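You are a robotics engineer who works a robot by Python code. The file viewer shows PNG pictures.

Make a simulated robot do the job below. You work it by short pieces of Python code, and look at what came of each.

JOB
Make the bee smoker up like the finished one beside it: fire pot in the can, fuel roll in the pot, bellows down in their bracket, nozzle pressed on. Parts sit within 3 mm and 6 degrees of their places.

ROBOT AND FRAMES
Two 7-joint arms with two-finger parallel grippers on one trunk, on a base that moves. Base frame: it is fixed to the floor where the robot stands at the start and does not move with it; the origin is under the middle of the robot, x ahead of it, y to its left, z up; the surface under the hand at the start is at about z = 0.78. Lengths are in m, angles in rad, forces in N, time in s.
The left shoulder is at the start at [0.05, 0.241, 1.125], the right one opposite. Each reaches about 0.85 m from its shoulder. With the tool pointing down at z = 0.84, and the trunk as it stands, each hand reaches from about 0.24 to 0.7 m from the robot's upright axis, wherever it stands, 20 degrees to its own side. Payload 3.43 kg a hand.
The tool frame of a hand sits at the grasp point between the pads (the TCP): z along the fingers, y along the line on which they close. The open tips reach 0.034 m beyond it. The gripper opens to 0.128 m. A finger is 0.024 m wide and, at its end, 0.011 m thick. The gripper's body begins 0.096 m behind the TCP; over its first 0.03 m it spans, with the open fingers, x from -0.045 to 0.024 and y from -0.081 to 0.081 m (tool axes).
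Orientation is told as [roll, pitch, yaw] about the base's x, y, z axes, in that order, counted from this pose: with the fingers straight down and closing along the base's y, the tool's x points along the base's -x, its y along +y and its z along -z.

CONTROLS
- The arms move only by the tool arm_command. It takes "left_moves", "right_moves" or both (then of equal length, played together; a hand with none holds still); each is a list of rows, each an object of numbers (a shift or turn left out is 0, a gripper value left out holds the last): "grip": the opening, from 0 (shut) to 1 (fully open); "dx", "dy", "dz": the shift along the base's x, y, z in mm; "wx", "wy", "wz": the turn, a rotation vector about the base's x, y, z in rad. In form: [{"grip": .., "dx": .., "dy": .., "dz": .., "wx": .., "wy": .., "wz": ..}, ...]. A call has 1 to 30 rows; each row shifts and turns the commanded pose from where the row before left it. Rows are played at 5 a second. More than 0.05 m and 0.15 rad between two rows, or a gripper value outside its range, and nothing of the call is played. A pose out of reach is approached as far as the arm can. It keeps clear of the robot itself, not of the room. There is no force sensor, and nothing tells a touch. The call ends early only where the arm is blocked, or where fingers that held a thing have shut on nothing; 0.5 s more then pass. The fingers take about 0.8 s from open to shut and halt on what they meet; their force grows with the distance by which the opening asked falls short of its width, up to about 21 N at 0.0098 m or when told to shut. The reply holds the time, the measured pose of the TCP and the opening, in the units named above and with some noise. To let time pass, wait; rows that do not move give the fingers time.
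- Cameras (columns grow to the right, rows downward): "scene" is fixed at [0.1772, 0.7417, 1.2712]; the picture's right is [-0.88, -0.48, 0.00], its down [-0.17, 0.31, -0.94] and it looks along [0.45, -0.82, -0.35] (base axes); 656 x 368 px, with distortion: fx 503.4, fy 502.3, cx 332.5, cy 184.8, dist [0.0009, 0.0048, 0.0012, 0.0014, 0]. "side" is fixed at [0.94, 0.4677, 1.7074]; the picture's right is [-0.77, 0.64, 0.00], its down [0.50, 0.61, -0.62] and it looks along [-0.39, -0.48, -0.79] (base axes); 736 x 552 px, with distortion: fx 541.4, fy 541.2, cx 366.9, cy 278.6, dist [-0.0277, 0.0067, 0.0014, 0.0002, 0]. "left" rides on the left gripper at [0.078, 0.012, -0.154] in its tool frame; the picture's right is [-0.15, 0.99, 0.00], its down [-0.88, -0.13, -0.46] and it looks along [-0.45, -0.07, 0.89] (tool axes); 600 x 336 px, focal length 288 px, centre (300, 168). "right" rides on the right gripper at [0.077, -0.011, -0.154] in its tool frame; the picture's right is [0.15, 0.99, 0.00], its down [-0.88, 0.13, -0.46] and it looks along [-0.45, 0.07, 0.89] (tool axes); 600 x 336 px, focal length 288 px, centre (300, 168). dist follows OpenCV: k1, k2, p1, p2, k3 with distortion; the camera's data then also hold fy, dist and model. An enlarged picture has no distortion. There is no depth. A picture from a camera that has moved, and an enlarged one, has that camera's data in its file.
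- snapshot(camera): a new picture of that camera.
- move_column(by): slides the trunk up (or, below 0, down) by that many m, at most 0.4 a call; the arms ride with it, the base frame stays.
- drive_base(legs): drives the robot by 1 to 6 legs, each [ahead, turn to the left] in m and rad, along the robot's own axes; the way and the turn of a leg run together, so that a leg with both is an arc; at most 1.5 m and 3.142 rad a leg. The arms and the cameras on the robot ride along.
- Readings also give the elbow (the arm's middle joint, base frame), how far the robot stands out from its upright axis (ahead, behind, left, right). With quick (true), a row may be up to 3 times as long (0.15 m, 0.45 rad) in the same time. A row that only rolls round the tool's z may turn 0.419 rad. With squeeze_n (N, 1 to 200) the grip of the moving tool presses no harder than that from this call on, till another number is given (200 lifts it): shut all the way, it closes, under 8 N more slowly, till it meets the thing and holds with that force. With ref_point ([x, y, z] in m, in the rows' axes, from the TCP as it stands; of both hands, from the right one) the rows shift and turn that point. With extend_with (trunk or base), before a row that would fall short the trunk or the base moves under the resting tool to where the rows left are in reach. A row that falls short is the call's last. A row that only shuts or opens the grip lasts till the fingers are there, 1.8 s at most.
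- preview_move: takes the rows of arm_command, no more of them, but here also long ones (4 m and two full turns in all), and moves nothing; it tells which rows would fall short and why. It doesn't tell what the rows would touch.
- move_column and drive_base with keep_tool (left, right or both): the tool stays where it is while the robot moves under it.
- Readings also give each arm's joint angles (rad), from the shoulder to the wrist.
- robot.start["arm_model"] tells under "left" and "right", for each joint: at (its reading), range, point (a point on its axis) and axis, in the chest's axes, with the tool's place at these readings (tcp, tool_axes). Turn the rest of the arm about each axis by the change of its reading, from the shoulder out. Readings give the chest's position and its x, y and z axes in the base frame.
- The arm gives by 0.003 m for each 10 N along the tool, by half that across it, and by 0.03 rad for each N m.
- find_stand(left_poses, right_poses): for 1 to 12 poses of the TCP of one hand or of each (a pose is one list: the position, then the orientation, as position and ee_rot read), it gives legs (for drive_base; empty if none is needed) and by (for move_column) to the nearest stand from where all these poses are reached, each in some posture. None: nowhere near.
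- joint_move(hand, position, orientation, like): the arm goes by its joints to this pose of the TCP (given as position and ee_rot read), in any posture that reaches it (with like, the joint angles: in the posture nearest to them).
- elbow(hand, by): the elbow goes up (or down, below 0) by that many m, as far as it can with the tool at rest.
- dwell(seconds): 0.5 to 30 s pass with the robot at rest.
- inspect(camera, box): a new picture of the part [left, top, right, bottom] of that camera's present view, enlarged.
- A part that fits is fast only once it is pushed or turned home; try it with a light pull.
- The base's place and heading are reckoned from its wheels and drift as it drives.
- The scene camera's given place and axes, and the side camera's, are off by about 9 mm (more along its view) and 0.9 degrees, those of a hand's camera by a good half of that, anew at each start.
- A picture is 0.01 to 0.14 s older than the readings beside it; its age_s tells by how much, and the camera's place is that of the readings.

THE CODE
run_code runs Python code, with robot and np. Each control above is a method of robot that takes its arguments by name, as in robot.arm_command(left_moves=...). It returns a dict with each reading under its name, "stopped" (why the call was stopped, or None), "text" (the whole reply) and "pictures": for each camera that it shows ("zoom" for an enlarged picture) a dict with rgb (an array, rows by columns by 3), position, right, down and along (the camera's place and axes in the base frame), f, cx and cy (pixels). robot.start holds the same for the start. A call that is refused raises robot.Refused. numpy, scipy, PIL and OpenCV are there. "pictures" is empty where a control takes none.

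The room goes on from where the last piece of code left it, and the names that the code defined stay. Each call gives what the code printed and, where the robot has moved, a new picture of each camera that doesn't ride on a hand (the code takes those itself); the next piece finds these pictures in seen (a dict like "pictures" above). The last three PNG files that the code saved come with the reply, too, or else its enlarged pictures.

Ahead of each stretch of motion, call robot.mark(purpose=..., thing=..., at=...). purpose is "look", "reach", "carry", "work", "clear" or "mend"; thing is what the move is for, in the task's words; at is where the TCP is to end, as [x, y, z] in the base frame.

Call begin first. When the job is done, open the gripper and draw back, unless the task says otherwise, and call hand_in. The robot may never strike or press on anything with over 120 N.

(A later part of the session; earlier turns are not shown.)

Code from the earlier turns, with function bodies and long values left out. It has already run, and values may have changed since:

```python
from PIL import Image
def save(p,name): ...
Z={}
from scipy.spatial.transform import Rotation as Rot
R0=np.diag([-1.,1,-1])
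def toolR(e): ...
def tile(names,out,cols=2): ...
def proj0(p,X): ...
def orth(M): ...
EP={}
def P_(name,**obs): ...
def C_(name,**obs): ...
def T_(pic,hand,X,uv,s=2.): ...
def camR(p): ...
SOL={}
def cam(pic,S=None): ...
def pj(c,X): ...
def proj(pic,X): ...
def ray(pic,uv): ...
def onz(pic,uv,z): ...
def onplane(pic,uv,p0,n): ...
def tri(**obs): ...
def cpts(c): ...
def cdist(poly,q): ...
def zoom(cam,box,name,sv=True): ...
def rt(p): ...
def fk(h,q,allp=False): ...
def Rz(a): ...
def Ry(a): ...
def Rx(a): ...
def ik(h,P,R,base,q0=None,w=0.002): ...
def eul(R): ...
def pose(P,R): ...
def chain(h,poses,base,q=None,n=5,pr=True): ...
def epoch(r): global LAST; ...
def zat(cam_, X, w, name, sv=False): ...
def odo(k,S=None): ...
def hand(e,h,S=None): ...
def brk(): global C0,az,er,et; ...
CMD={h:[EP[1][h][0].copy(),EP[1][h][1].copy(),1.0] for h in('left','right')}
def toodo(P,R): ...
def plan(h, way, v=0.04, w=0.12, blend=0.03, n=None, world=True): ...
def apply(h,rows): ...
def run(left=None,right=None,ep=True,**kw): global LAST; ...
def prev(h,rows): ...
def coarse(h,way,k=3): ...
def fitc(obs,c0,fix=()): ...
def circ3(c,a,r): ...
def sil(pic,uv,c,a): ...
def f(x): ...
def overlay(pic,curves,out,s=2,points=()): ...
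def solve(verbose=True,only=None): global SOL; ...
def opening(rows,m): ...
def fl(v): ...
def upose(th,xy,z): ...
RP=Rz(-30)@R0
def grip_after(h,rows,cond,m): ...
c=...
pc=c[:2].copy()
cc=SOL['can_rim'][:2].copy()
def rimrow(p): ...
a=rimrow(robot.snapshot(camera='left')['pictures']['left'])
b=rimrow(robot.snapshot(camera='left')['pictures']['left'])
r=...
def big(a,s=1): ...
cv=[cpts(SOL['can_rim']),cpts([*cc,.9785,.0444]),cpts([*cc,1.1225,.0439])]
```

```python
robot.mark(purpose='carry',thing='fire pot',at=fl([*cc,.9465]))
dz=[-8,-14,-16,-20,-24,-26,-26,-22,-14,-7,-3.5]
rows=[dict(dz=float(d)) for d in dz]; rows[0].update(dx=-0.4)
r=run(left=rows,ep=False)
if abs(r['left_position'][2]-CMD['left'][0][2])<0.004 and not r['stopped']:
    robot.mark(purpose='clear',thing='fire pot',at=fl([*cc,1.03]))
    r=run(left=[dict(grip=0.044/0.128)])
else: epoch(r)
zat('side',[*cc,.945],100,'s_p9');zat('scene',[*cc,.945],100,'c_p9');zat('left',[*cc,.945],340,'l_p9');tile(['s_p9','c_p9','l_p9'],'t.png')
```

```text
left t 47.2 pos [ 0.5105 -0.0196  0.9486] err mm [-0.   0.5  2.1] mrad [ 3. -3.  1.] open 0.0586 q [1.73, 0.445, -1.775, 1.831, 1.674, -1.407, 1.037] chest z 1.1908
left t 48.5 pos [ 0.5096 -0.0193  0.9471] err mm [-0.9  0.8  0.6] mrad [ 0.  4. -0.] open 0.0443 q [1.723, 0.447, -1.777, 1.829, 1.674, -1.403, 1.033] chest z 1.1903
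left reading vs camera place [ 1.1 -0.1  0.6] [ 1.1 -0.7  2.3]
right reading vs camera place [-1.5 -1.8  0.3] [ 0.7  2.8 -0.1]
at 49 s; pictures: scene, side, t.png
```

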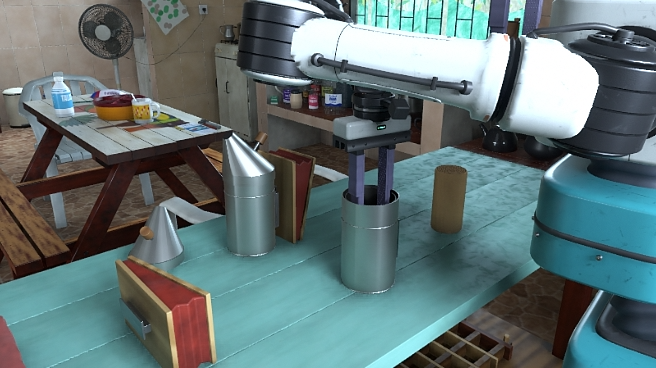

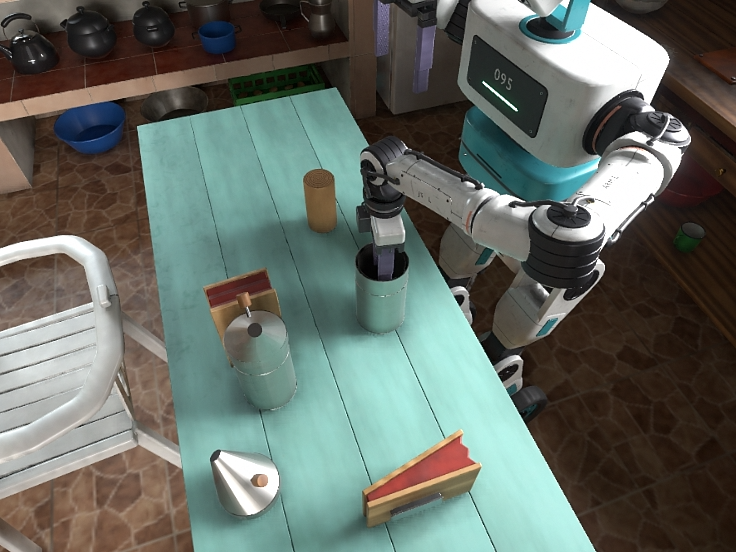

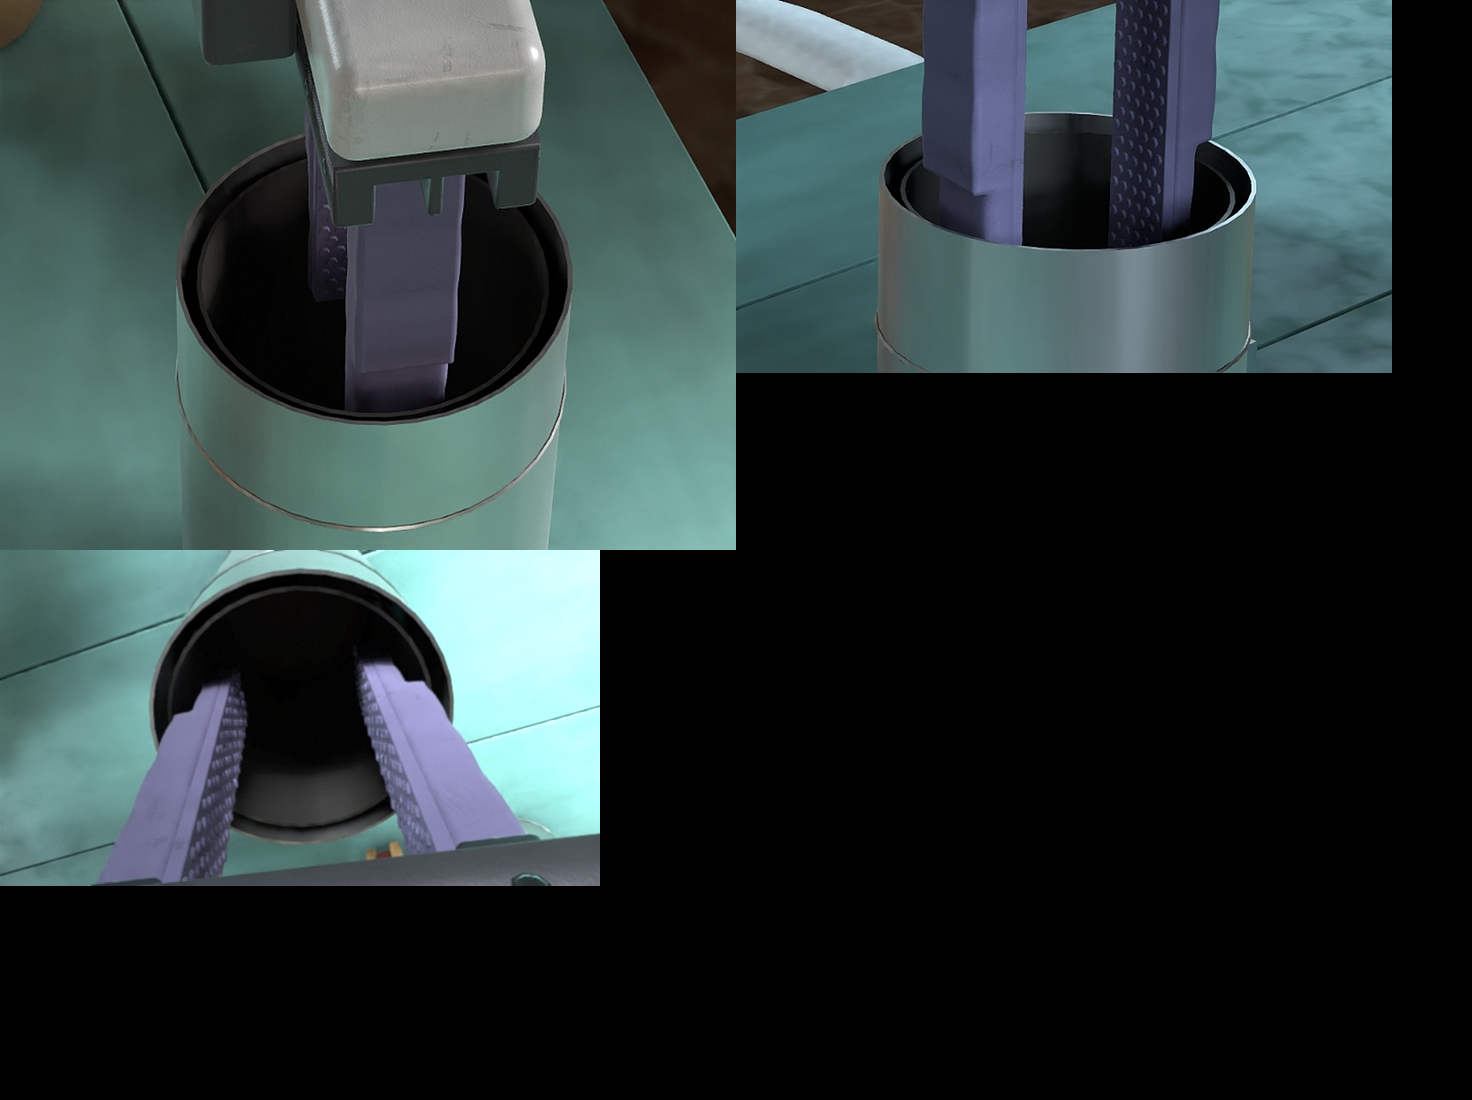

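```python
C_('can_rim',l_p9=[(152,160),(452,150),(303,21),(310,292)])
C_('pot2',l_p9=[(170,150),(303,38),(305,274),(400,76)],s_p9=[(200,280),(546,278),(375,415)],c_p9=[(167,188),(497,200),(330,133)])
SOL['pot2']=np.r_[cc,.943,.0439]
solve(only=('can','roll','cam','odo','pot2','FW','FN','BW','BN')); brk()
cc=SOL['can_rim'][:2].copy()
FW,FN,BW,BN=[SOL[k] for k in('FW','FN','BW','BN')]
u=FN-FW;u[2]=0;u/=np.linalg.norm(u);nF=np.array([-u[1],u[0],0]);BH=np.degrees(np.arctan2(u[1],u[0]));MB=np.stack([u,nF,[0,0,1]],1);print(BH)
rp={k:tri(s_rail=a,c_rail=b) for k,(a,b) in dict(tuo=((609,176),(335,211)),tui=((603,159),(347,208)),tlo=((589,237),(353,337)),web=((570,117),(400,226)),puo=((68,382),(181,47)),plo=((63,425),(194,133)),tap=((118,357),(190,47))).items()}
for k,v in list(rp.items())+[('BW',BW),('BN',BN),('FN',FN)]: print(k,((v-FW)@MB*1000).round(1))
GB=FW+MB@[0,-.0285,-.0565]
for tb in(55,62,68):
    Rb=Rz(BH)@Ry(-tb)@R0;Rf=Rz(BH)@Ry(90-tb)@R0
    print(tb);prev('left',coarse('left',[([*cc,1.03],RP),(GB-Rb[:,2]*.06,Rb),(GB,Rb),(GB+[.02,0,.16],Rf),([.60,.05,1.05],Rf),([.48,-.115,1.06],Rf),([.48,-.115,.963],Rf)],4))
```

```text
can_rim [ 0.5124 -0.0209  0.9487  0.0494] [0.7 0.7 1.1 0.1]
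can_base [ 0.5124 -0.0209  0.7807  0.0505] [0.7 0.7 1.3 0.3]
can_bead [ 0.5123 -0.0208  0.9074  0.0508] [0.7 0.7 1.2 0.2]
roll_base [ 0.4503 -0.3115  0.7802  0.0348] [0.9 1.  1.4 0.2]
cam_side [-0.0023  0.0008 -0.0029  0.0084 -0.0051 -0.0071] [2.  1.7 2.  1.6 1.9 1.6]
cam_scene [ 0.0024 -0.0065  0.0096 -0.0028  0.001  -0.002 ] [1.7 1.9 1.6 2.1 2.  1.4]
cam_left [-0.0059  0.0037  0.0028  0.0097  0.0017 -0.0003] [0.4 0.6 1.  1.6 1.5 1.6]
cam_right [ 0.0015 -0.0016 -0.0033  0.0009  0.0006  0.0097] [0.5 0.7 1.2 2.1 1.8 2. ]
BN [0.7898 0.2709 0.8935] [1.3 1.1 1.4]
roll_top [ 0.4503 -0.3115  0.9188] [0.9 1.  1.4]
BWb [0.6098 0.2945 0.7794] [1.2 1.1 1.5]
BW [0.6096 0.2936 0.8934] [1.1 1.  1.4]
FN [0.7955 0.2883 0.8938] [1.4 1.2 1.4]
FW [0.6256 0.3491 0.8934] [1.2 1.  1.4]
odo_1 [ 0.0014 -0.0008 -0.0007] [0.7 0.7 1.7]
pot2 [ 0.5123 -0.0212  0.9448  0.0439] [0.7 0.7 1.1 0.2]
cost 42.23155276943659 rms 0.5097305722387363 [(('s_model', 'mnoz_rim', [528.0, 335.0]), 3.1), (('s_model', 'mnoz_rim', [390.0, 234.0]), -2.7)]
br r 0.061 az -110.0 dir -111.5 z 0.8895 w 0.0348
bp r 0.0534 az -110.0 dir -110.5 z 0.8942 w 0.0356
bb r 0.0607 az -109.5 dir -110.8 z 0.8133 w 0.0359
-19.71433030292758
tuo [ 64.1  16.4 -41.8]
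tui [ 63.9  14.  -42.1]
tlo [ 63.9  16.7 -71.4]
web [ 63.9   4.5 -51. ]
puo [148.5  16.1 -45.9]
plo [148.6  16.4 -67.4]
tap [141.   16.3 -42. ]
BW [  3.6 -57.7   0. ]
BN [181.  -18.3   0.2]
FN [180.5  -0.    0.4]
55
28 rows: every row is in reach
62
28 rows: every row is in reach
68
28 rows: every row is in reach
at 49 s; pictures: scene, side
```

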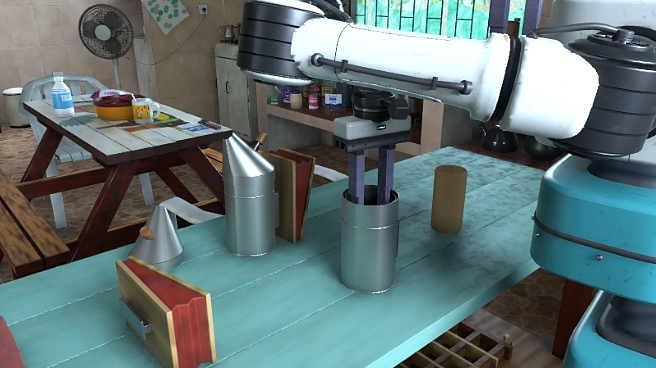

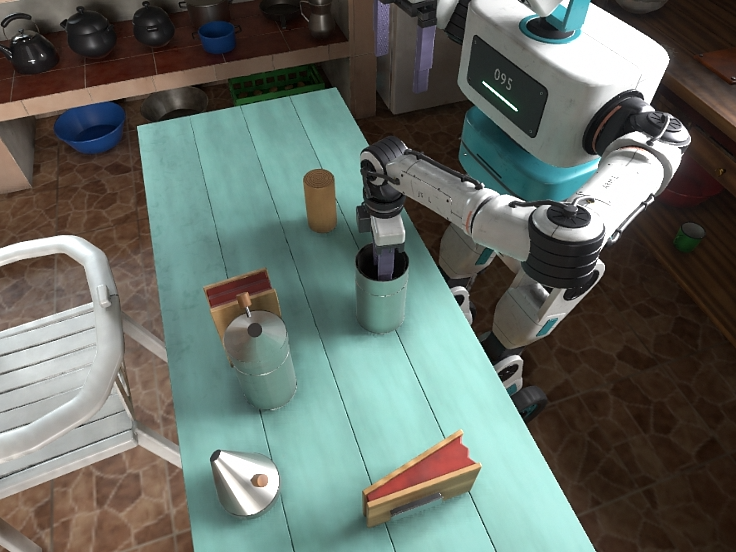

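```python
tb=62;Rb=Rz(BH)@Ry(-tb)@R0;Rf=Rz(BH)@Ry(90-tb)@R0;PRE=GB-Rb[:,2]*.075
prev('left',coarse('left',[([*cc,1.03],RP),(PRE,Rb),(GB,Rb),(GB+[.02,0,.16],Rf),([.55,.1,1.15],Rf),([.48,-.115,1.15],Rf),([.48,-.115,.963],Rf)],4))
rows=grip_after('left',plan('left',[([*cc,1.04],RP,None),(PRE+[-.005,-.03,.085],Rz(BH)@Ry(-tb+8)@R0,None),(PRE,Rb,None)],v=0.036,w=0.12,blend=0.035),lambda P:P[2]>1.01,0.098)
robot.mark(purpose='clear',thing='fire pot',at=fl(PRE))
r=run(left=rows,ep=False)
rc=SOL['roll_top'][:2].copy(); RR=Rz(-5)@R0
if not r['stopped']:
    robot.mark(purpose='reach',thing='fuel roll',at=fl([*rc,.942]))
    r=run(right=opening(plan('right',[([*rc,1.03],RR,None),([*rc,.975],RR,None)],v=0.035,blend=0.04),0.095))
    zat('side',[*rc,.92],100,'s_r1');zat('scene',[*rc,.92],100,'c_r1');zat('right',[*rc,.92],240,'r_r1');zoom('left',[0,0,600,336],'l_b1',False);tile(['s_r1','c_r1','r_r1','l_b1'],'t.png')
```

```text
28 rows: every row is in reach
left t 52.4 pos [0.5528 0.3473 0.8724] err mm [0.8 1.8 0.3] mrad [-2. -0. -0.] open 0.0982 q [1.951, 2.128, -2.567, 2.112, 0.202, -0.08, 0.841] chest z 1.1926
right t 55.0 pos [ 0.4514 -0.31    0.9744] err mm [ 2.3  0.7 -0.6] mrad [ 3. -2. -1.] open 0.0951 q [1.681, 0.93, -1.639, 2.0, -1.503, 1.559, -2.185] chest z 1.1922
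left reading vs camera place [-1.3  0.3  0.7] [-1.7  1.6  1.4]
right reading vs camera place [-1.1 -0.6  0.4] [-1.5  3.   1.3]
at 55 s; pictures: scene, side, t.png
```

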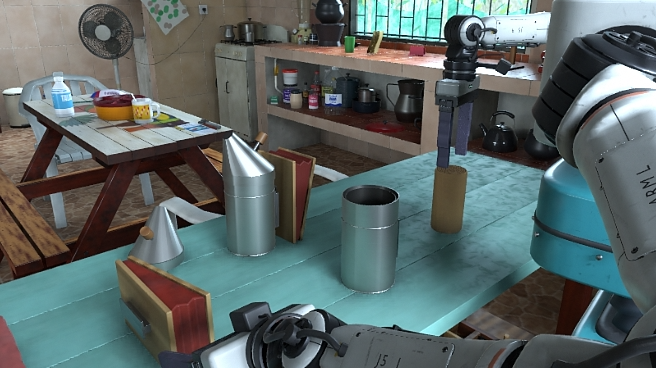

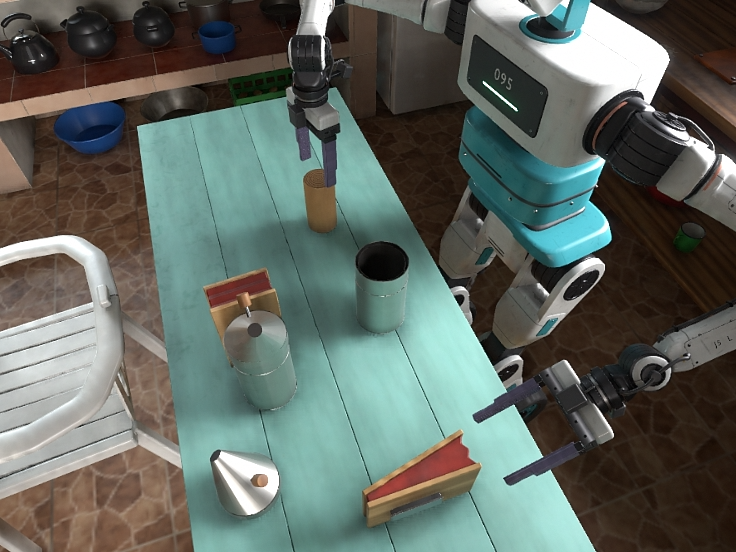

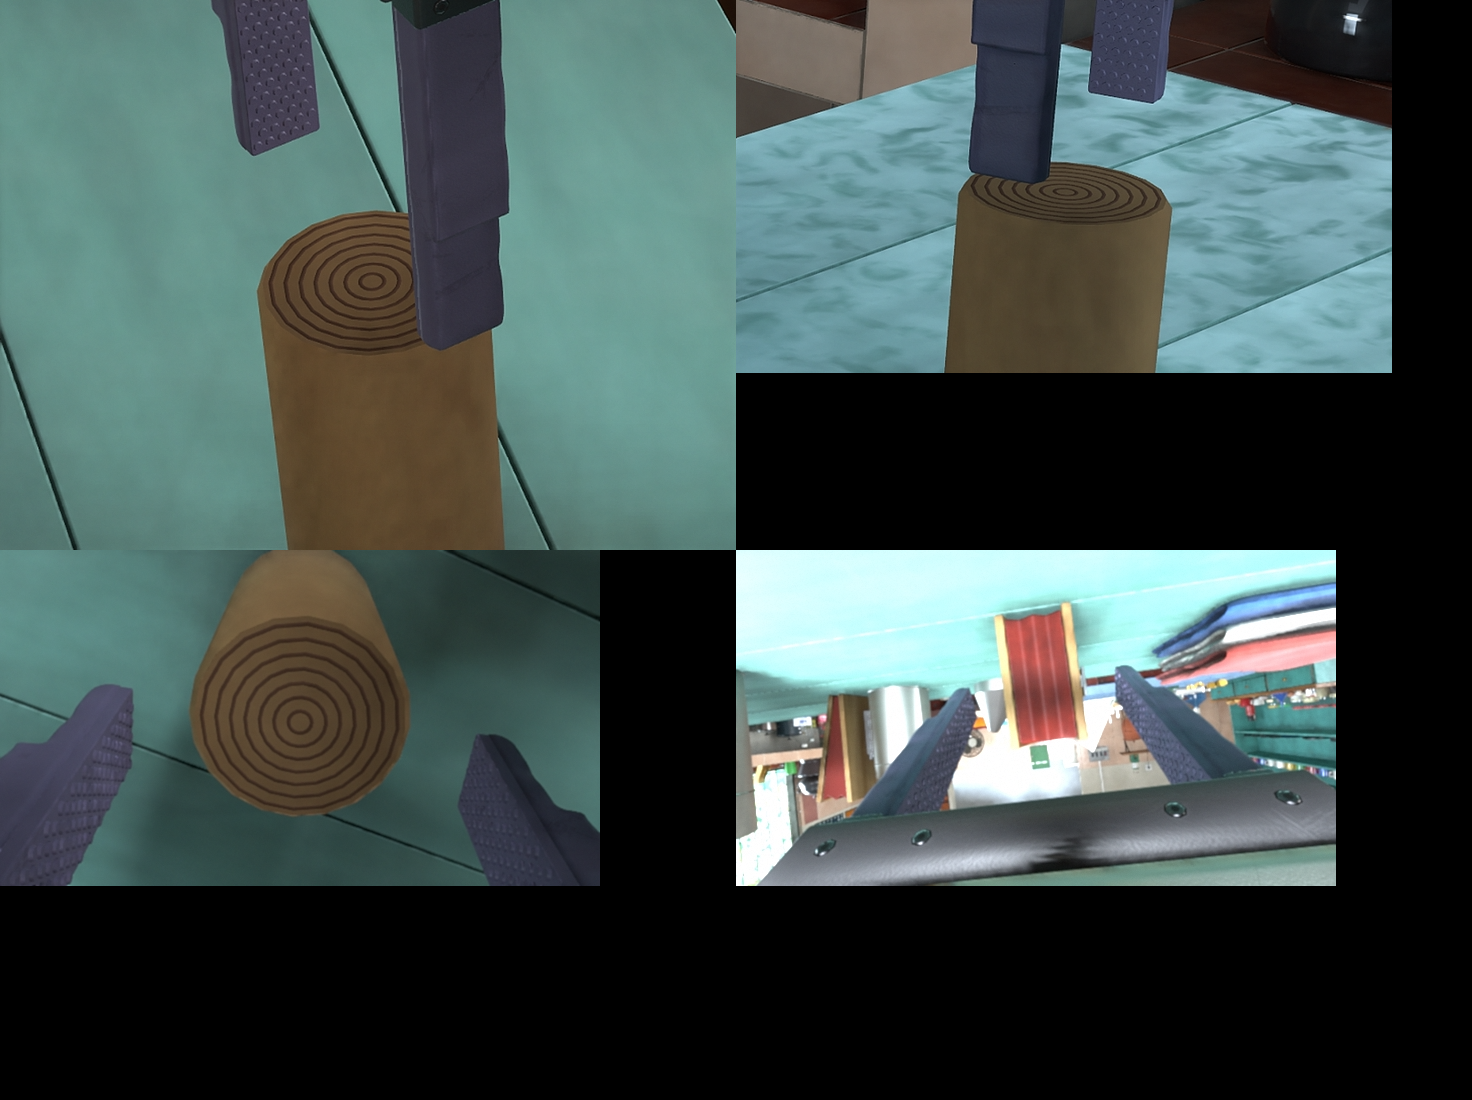

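```python
g=.0475
P_('roll_top',r_r1=(300,172))
T_('s_r1','right',[-.012,-g,.034],(253,156));T_('s_r1','right',[.012,-g,.034],(319,128));T_('c_r1','right',[-.012,-g,.034],(353,97));T_('c_r1','right',[.012,-g,.034],(418,103))
T_('r_r1','right',[.012,-g,.034],(133,138));T_('r_r1','right',[.012,g,.034],(479,184))
solve(only=('can_rim','roll','cam','odo','pot2','ep'))
e=max(EP);print(hand(e,'right')[0],SOL['roll_top'],Rot.from_matrix(hand(e,'right')[1]@RR.T).as_rotvec())
cc=SOL['can_rim'][:2].copy();rc=SOL['roll_top'][:2].copy()
for yaw in(-5,15,30): prev('right',coarse('right',[([*rc,.942],RR),([*rc,1.135],RR),([*cc,1.135],Rz(yaw)@R0),([*cc,.984],Rz(yaw)@R0)]))
```

```text
can_rim [ 0.5125 -0.0207  0.9489  0.0494] [0.7 0.7 1.1 0.1]
roll_base [ 0.4507 -0.3113  0.7807  0.0347] [0.9 0.9 1.3 0.2]
cam_side [-0.0013  0.0012 -0.0029  0.0088 -0.006  -0.0075] [1.9 1.6 1.9 1.5 1.8 1.6]
cam_scene [ 0.0033 -0.0058  0.0098 -0.0018 -0.0001 -0.0026] [1.6 1.8 1.5 1.7 1.8 1.4]
cam_left [-0.0059  0.0037  0.0027  0.0095  0.0018 -0.0016] [0.4 0.6 1.  1.6 1.4 1.4]
cam_right [ 0.0015 -0.0018 -0.0032 -0.0003  0.0007  0.0082] [0.5 0.7 1.1 1.9 1.7 1.8]
ep_0_left [-0.0002  0.0003 -0.0004  0.0002  0.0002 -0.0002] [0.5 0.5 0.4 0.9 0.9 1. ]
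ep_0_right [ 0.0002 -0.0003 -0.0001 -0.0002  0.0001 -0.0001] [0.5 0.5 0.5 1.  1.  1. ]
roll_top [ 0.4507 -0.3113  0.9192] [0.9 0.9 1.3]
odo_1 [ 0.0013 -0.0005 -0.0013] [0.7 0.7 1.6]
ep_1_left [ 0.0006 -0.0001  0.0005 -0.0002 -0.0006  0.0001] [0.5 0.4 0.5 0.9 1.  0.9]
ep_1_right [ 0.0002  0.0001  0.0001  0.0001 -0.0001 -0.    ] [0.5 0.5 0.5 1.  1.  0.9]
ep_3_left [-0.0006  0.0001  0.0006  0.      0.0006  0.0002] [0.5 0.4 0.5 0.9 1.  0.9]
pot2 [ 0.5125 -0.021   0.945   0.0439] [0.7 0.7 1.1 0.2]
ep_9_left [ 0.0003 -0.0003 -0.0005  0.      0.     -0.    ] [0.4 0.4 0.5 1.  1.  1. ]
ep_10_right [-0.0005  0.0001 -0.0002  0.0001  0.0001 -0.    ] [0.5 0.5 0.5 1.  1.  1. ]
cost 45.620853629569424 rms 0.5148005885908351 [(('s_model', 'mnoz_rim', [528.0, 335.0]), 3.1), (('s_model', 'mnoz_rim', [390.0, 234.0]), -2.7)]
[ 0.4513 -0.3107  0.9744] [ 0.4507 -0.3113  0.9192] [ 0.0021 -0.0007 -0.0014]
12 rows: every row is in reach
12 rows: every row is in reach
12 rows: every row is in reach
at 55 s; pictures: scene, side
```

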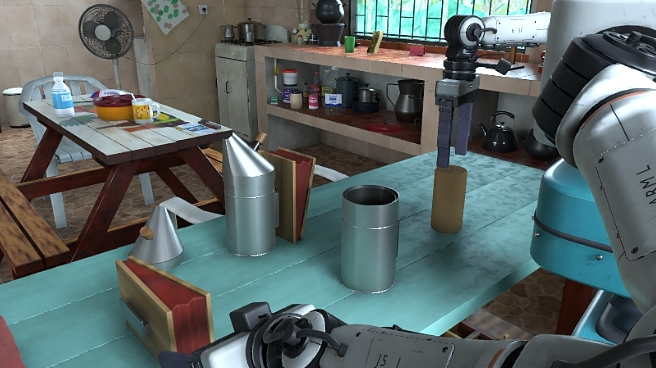

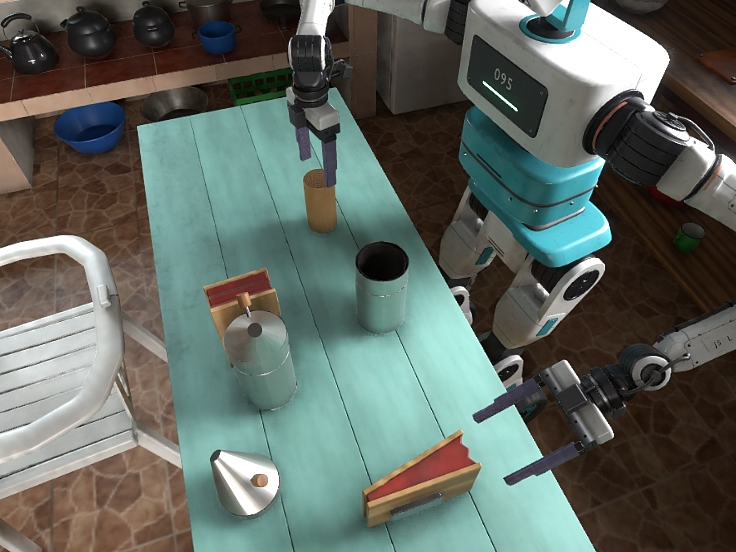

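```python
CMD['right'][0]+=np.array([.0007,.0005,-.0004])
robot.mark(purpose='reach',thing='fuel roll',at=fl([*rc,.9415]))
r=run(right=plan('right',[([*rc,.9415],RR,None)],n=4)+[dict(grip=0.0)],ep=False,squeeze_n=11)
RC=Rz(15)@R0; p2=SOL['pot2'][:2].copy()
if 0.062<r['right_opening']<0.073 and not r['stopped']:
    robot.mark(purpose='carry',thing='fuel roll',at=fl([*p2,.985]))
    r=run(right=plan('right',[([*(rc*.97+cc*.03),1.0],RR,None),([*(rc*.6+cc*.4),1.135],Rz(3)@R0,None),([*(rc*.1+cc*.9),1.138],RC,None),([*p2,1.122],RC,None)],v=0.032,blend=0.05))
    zat('side',[*cc,1.02],190,'s_r2');zat('scene',[*cc,1.02],240,'c_r2');zoom('right',[0,0,600,336],'r_r2',False)
    cv=[cpts(SOL['pot2']),cpts([*p2,.9612+.003,.0347]),cpts([*p2,1.0997-.003,.0347])]
    tile([overlay(n,cv,None,1,points=[[*p2,1.0997]]) for n in('s_r2','c_r2','r_r2')],'t.png')
```

```text
right t 57.8 pos [ 0.4515 -0.3097  0.9411] err mm [ 1.7  1.1 -0.4] mrad [ 3. -2. -2.] open 0.0691 q [1.614, 0.932, -1.669, 1.998, -1.574, 1.499, -2.183] chest z 1.1922
right t 61.5 pos [ 0.5105 -0.021   1.1232] err mm [-0.7 -0.5  1.2] mrad [ 1. -3. -5.] open 0.0691 q [1.918, -0.021, -1.461, 1.312, -1.26, 1.747, -2.215] chest z 1.1926
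left reading vs camera place [-1.2  0.2  0.7] [-1.7  1.6  1.4]
right reading vs camera place [-0.5 -1.3  0. ] [ 0.2  0.3 -0.3]
at 61 s; pictures: scene, side, t.png
```

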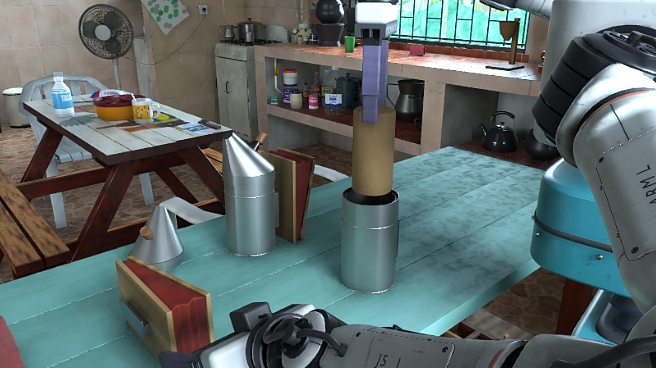

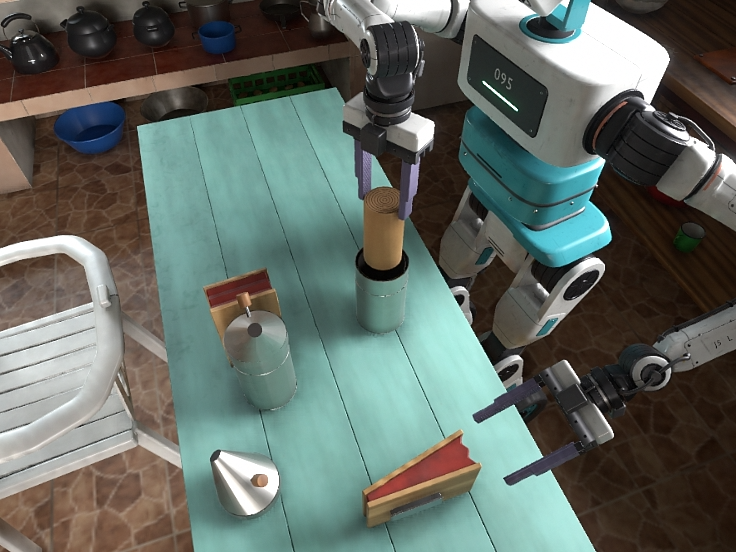

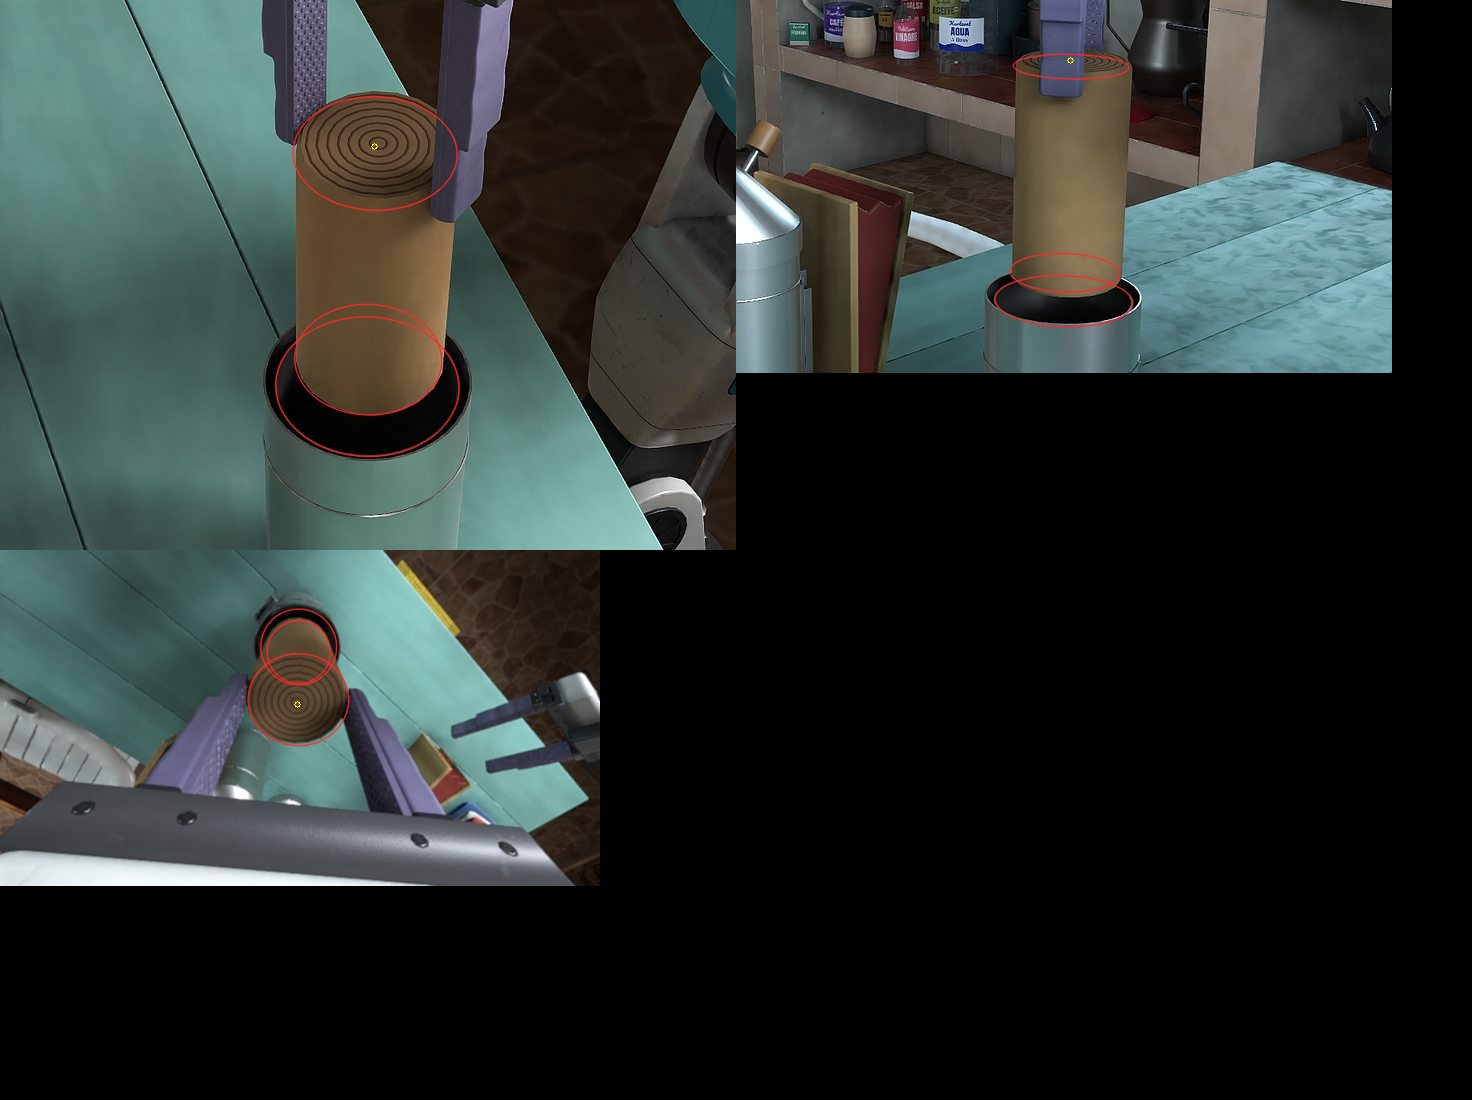

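```python
robot.mark(purpose='carry',thing='fuel roll',at=fl([*p2,.985]))
r=run(right=plan('right',[([p2[0]+.001,p2[1],.985],RC,None)],v=0.022))
zat('side',[*cc,.955],100,'s_r2');zat('scene',[*cc,.955],100,'c_r2');zat('right',[*cc,.95],280,'r_r2')
cv=[cpts([*p2,.9627-.003,.0347])]
tile([overlay(n,cv,None,1,points=[[*p2,.9627]]) for n in('s_r2','c_r2','r_r2')],'t.png')
```

```text
right t 63.6 pos [ 0.5117 -0.0206  0.9855] err mm [-0.5 -0.1  0.5] mrad [ 1. -2. -5.] open 0.0691 q [1.712, 0.009, -1.639, 1.456, -1.426, 1.518, -2.159] chest z 1.1924
left reading vs camera place [-1.2  0.3  0.7] [-1.6  1.7  1.2]
right reading vs camera place [ 0.2 -0.5  0.1] [1.9 0.2 0.7]
at 64 s; pictures: scene, side, t.png
```

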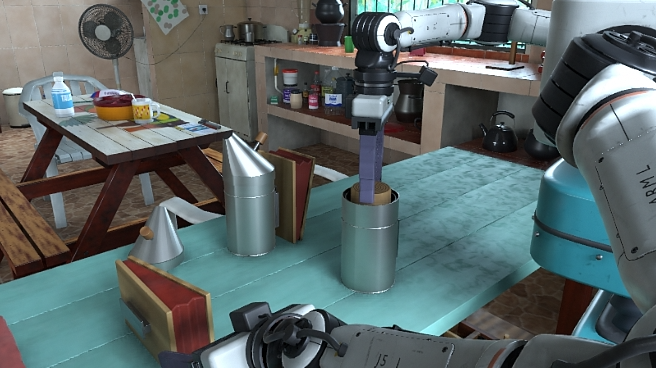

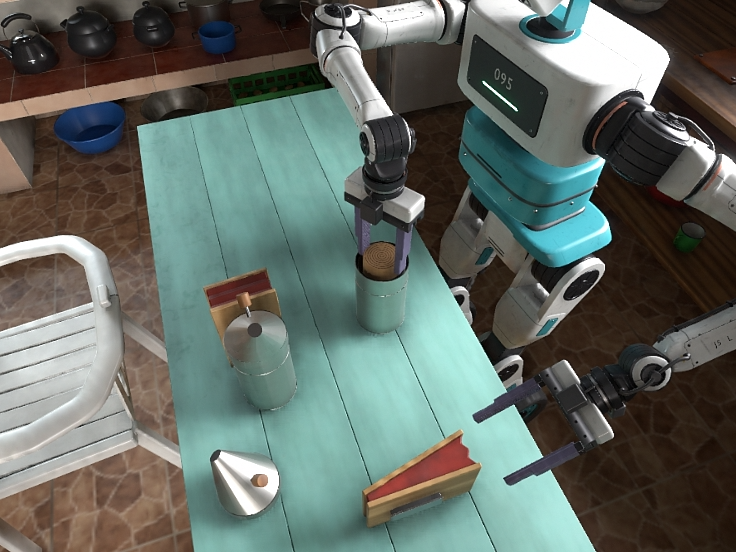

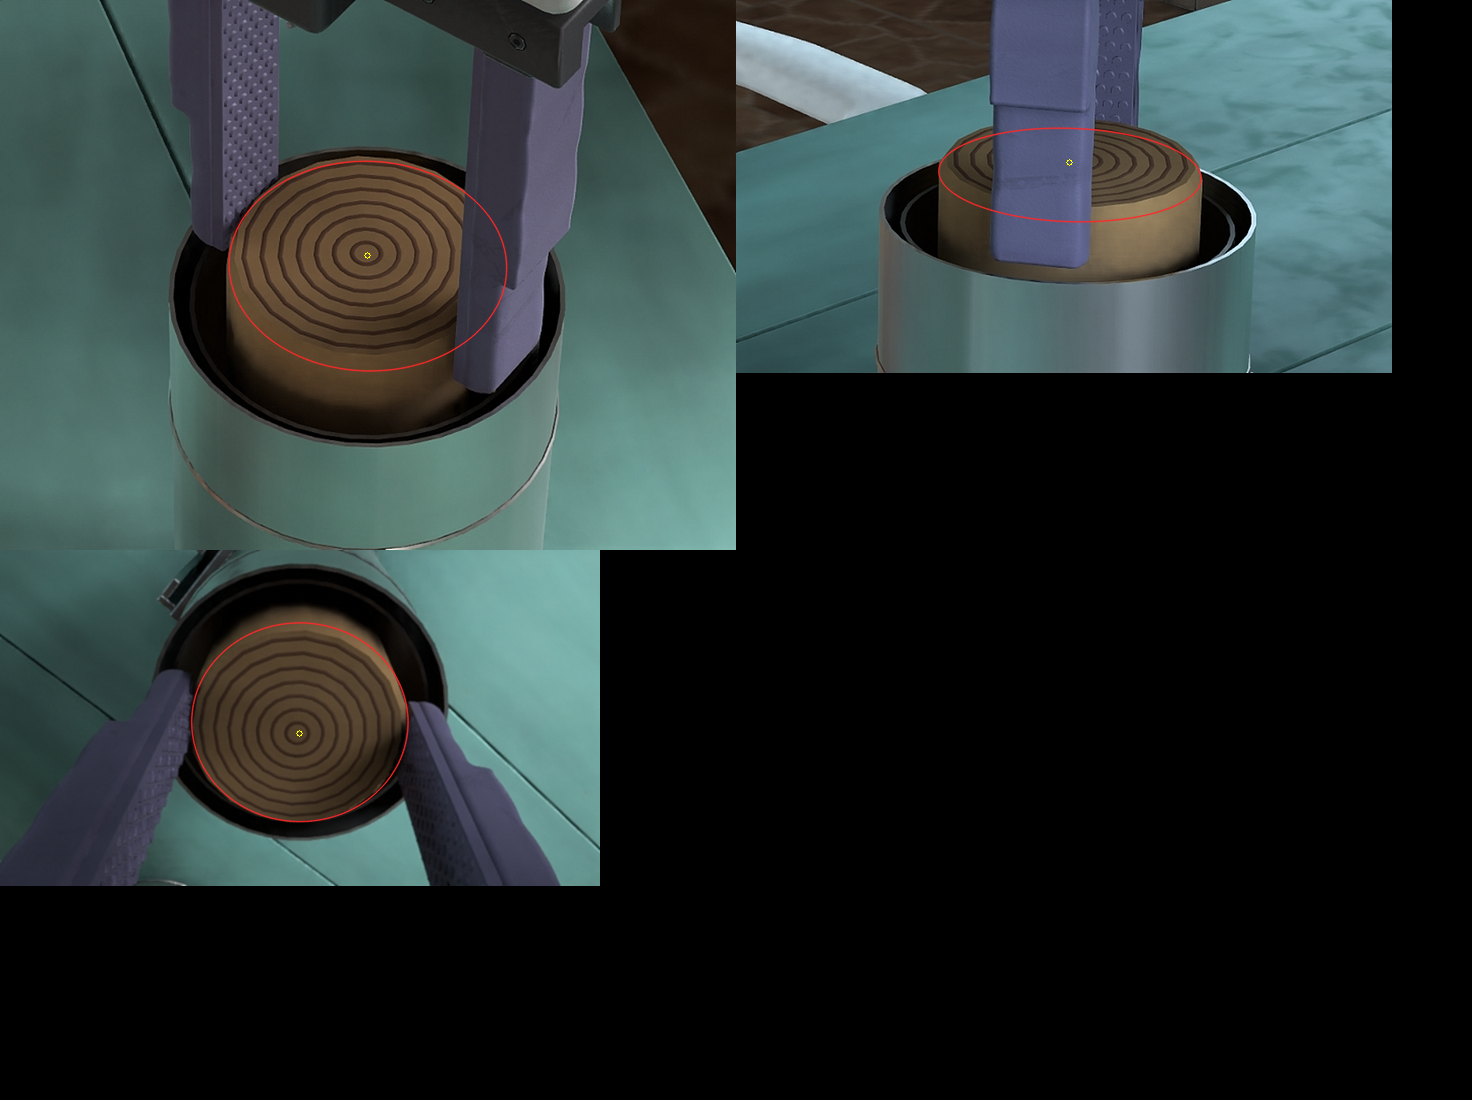

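```python
RW=Rz(25)@R0; PW=[.34,-.275,1.10]
prev('right',coarse('right',[([*cc,1.02],RC),(PW,RW)]))
robot.mark(purpose='clear',thing='fuel roll',at=PW)
r=run(right=[dict(grip=0.7)],ep=False,squeeze_n=200)
rows=plan('right',[([cc[0]-.005,cc[1]-.008,1.03],RC,None),(PW,RW,None)],v=0.038,blend=0.03); rows[2]['grip']=1.0
r=run(right=rows)
zat('side',[*cc,.945],100,'s_r3');zat('scene',[*cc,.945],100,'c_r3');zat('right',[.5,-.05,.9],200,'r_r3');zat('right',[.493,-.073,.86],110,'r_br3')
tile(['s_r3','c_r3'],'t.png');tile(['r_r3','r_br3'],'t2.png')
zoom('left',[190,45,470,205],'l_b2')
```

```text
6 rows: every row is in reach
right t 64.4 pos [ 0.5117 -0.0205  0.9856] err mm [-0.5 -0.   0.6] mrad [ 3. -3.  4.] open 0.09 q [1.712, 0.009, -1.639, 1.456, -1.426, 1.518, -2.168] chest z 1.1924
right t 67.3 pos [ 0.3375 -0.2737  1.0988] err mm [-1.6  1.  -1.2] mrad [-2. -3. -1.] open 0.128 q [1.925, 1.004, -1.377, 2.299, -1.093, 1.799, -2.407] chest z 1.1924
left reading vs camera place [-1.3  0.2  0.7] [-1.4  1.3  2.2]
right reading vs camera place [-0.1 -1.5  1.7] [-1.   1.1  1. ]
at 67 s; pictures: scene, side, t.png, t2.png, l_b2.png
```

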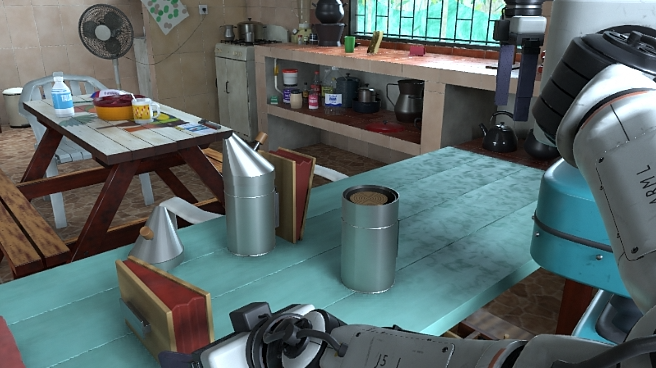

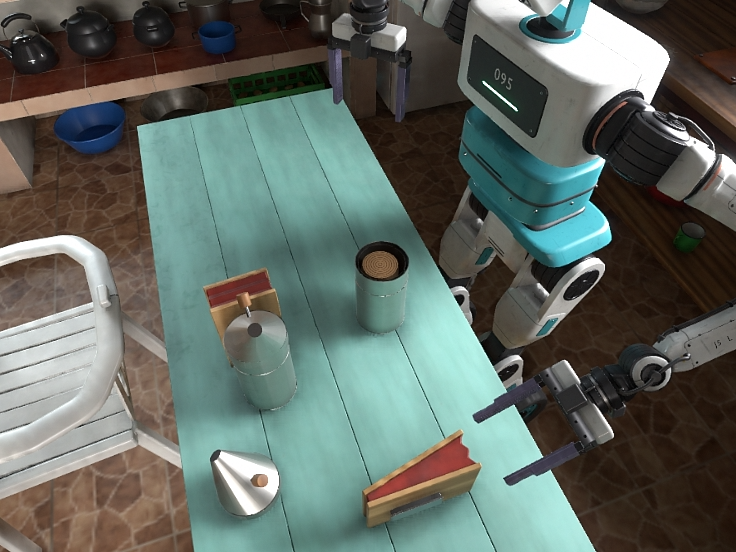

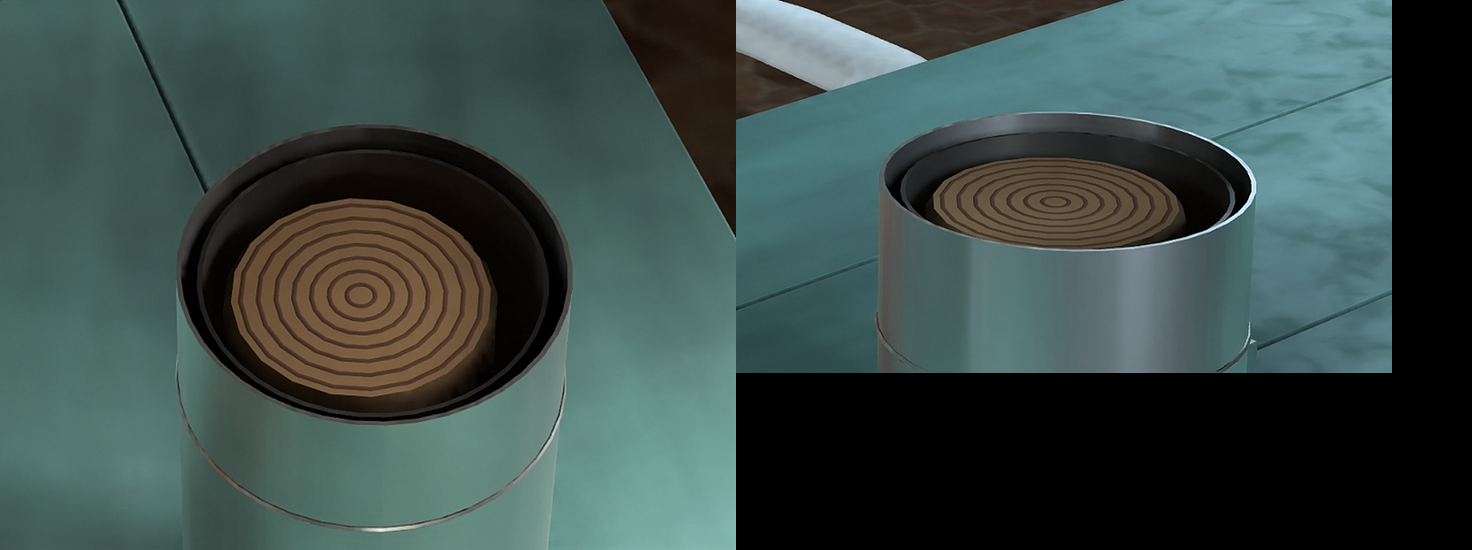

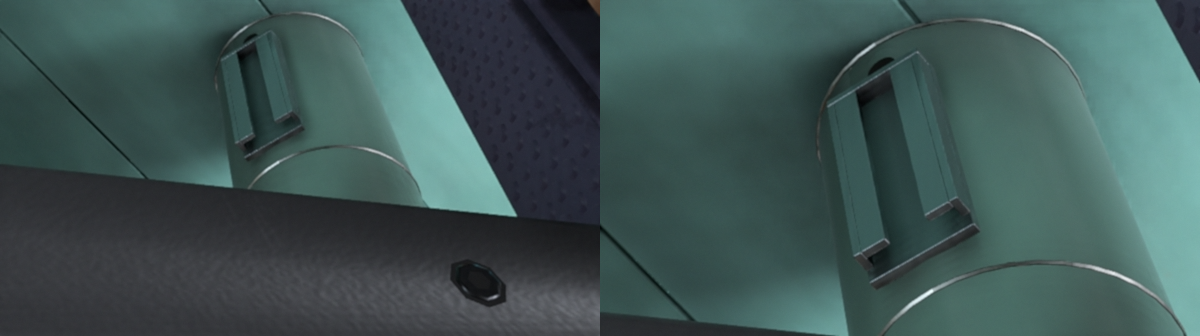

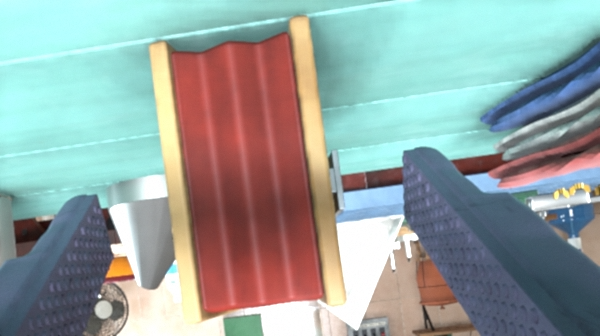

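```python
P_('br_n',r_br3=(359,198));P_('br_f',r_br3=(255,255));P_('bp_n',r_br3=(374,224));P_('bp_f',r_br3=(270,282));P_('bb_n',r_br3=(319,52));P_('bb_f',r_br3=(227,103))
C_('can_bead',r_br3=[(440,262),(290,322),(560,306)]);C_('can_base',r_br3=[(362,19),(218,140),(478,85)])
P_('FW',l_b2=(337,303));P_('BW',l_b2=(192,322));P_('BWb',l_b2=(158,44));P_('FWb',l_b2=(299,18),l_bel=(331,74))
solve(only=('can','pot2','br','bp','bb','FW','BW','FN','BN'));brk()
X=tri(s_r3=(360,295),c_r3=(318,201));print(X,(X-SOL['pot2'][:3])*1000)
c=fitc(dict(s_r3=[(200,280),(546,278),(375,415),(372,151)],c_r3=[(167,188),(497,200),(330,133)]),SOL['pot2'])
zat('side',X,66,'s_r4');g=np.clip((Z['s_r4']['rgb']/255.)**.5*255,0,255).astype(np.uint8);Image.fromarray(g).save('g.png')
zat('right',[.493,-.073,.89],50,'r_br4',True)
```

```text
can_rim [ 0.5123 -0.0206  0.9498  0.0493] [0.6 0.6 0.9 0.1]
can_base [ 0.5123 -0.0206  0.7819  0.0503] [0.6 0.6 1.  0.2]
can_bead [ 0.5123 -0.0206  0.9084  0.0506] [0.6 0.6 1.  0.2]
BN [0.7892 0.2712 0.8946] [1.2 1.1 1.2]
BWb [0.6093 0.2944 0.7809] [1.1 0.9 1. ]
BW [0.609  0.2937 0.8947] [1.  0.9 1. ]
FN [0.7949 0.2885 0.8948] [1.2 1.1 1.2]
FW [0.625  0.3493 0.8944] [1.  0.9 1. ]
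br_n [ 0.4748 -0.0715  0.8902] [1.  0.8 1.6]
bb_f [ 0.5098 -0.0839  0.8138] [1.7 1.1 3. ]
bp_n [ 0.477  -0.0647  0.8953] [1.4 1.  2.2]
bb_n [ 0.4743 -0.0718  0.8162] [1.5 1.1 2.9]
br_f [ 0.5089 -0.0839  0.8907] [1.5 1.  2.3]
bp_f [ 0.5118 -0.0766  0.8951] [1.5 1.  2.2]
pot2 [ 0.5123 -0.021   0.9459  0.0439] [0.6 0.7 0.9 0.1]
FWb [0.6245 0.3497 0.7816] [2.  1.1 1.5]
cost 52.51700067133336 rms 0.5252736309610697 [(('s_model', 'mnoz_rim', [528.0, 335.0]), 3.1), (('s_model', 'mnoz_rim', [390.0, 234.0]), -2.7), (('r_br3', 'can_bead', [560.0, 306.0]), -2.1)]
br r 0.0607 az -109.8 dir -109.9 z 0.8904 w 0.0363
bp r 0.0532 az -109.7 dir -109.0 z 0.8952 w 0.0368
bb r 0.0607 az -109.5 dir -108.9 z 0.815 w 0.0375
[ 0.5163 -0.0214  0.9422] [ 3.9873 -0.4498 -3.69  ]
circle [ 0.5124 -0.0211  0.9458  0.0438] res [-0.3 -0.3 -0.   0.1  0.3  0.2 -0.1]
at 67 s; pictures: g.png, r_br4.png
```

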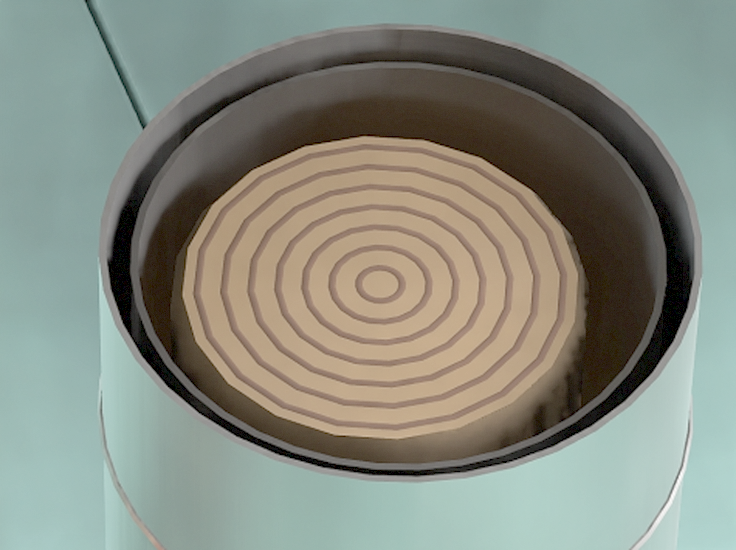

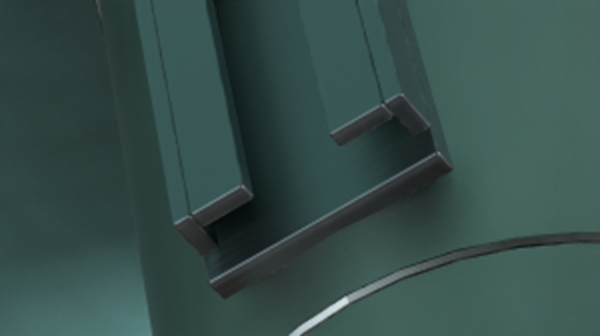

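```python
print('fing',SOL['fing'],'foot az',[np.degrees(np.arctan2(*(onz('c_p8',uv,.963)[:2]-cc)[::-1])).round() for uv in[(296,283),(376,275)]])
p2=SOL['pot2'][:2].copy();cc=SOL['can_rim'][:2].copy();RX=X.copy()
dv=(p2+cc)/2-RX[:2]; aP=np.degrees(np.arctan2(dv[1],dv[0]))-90; twist=-np.degrees(np.linalg.norm(dv)/0.0315); print(dv,aP,twist)
eP=np.array([np.cos(np.radians(aP)),np.sin(np.radians(aP)),0]); RK=Rz(aP-90-twist/2)@R0
K=RX+eP*0.014+[0,0,.034+SOL['fing'][2]]
robot.mark(purpose='mend',thing='fuel roll',at=fl(K))
r=run(right=opening(plan('right',[(K+[-.01,-.015,.055],RK,None),(K+[0,0,.025],RK,None)],v=0.034,blend=0.03),0.0))
zat('side',[*cc,.955],100,'s_r5');zat('scene',[*cc,.955],100,'c_r5');zat('right',[*cc,.95],280,'r_r5');tile(['s_r5','c_r5','r_r5'],'t.png')
print(hand(max(EP),'right')[0]-K)
```

```text
fing [-0.0003  0.001  -0.0005] foot az [np.float64(77.0), np.float64(-170.0)]
[-0.004   0.0006] 80.93824252127061 -7.329477930289615
right t 70.4 pos [ 0.5179 -0.007   1.0011] err mm [0.4 0.1 0.4] mrad [-0. -1. -2.] open 0.0 q [1.756, -0.044, -1.646, 1.384, -1.375, 1.525, -1.827] chest z 1.1927
left reading vs camera place [-1.2  0.3  0.7] [-1.7  1.6  1.4]
right reading vs camera place [-3.  -0.3  0.7] [ 0.5  0.8 -0.3]
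[-0.0011 -0.0001  0.0258]
at 70 s; pictures: scene, side, t.png
```

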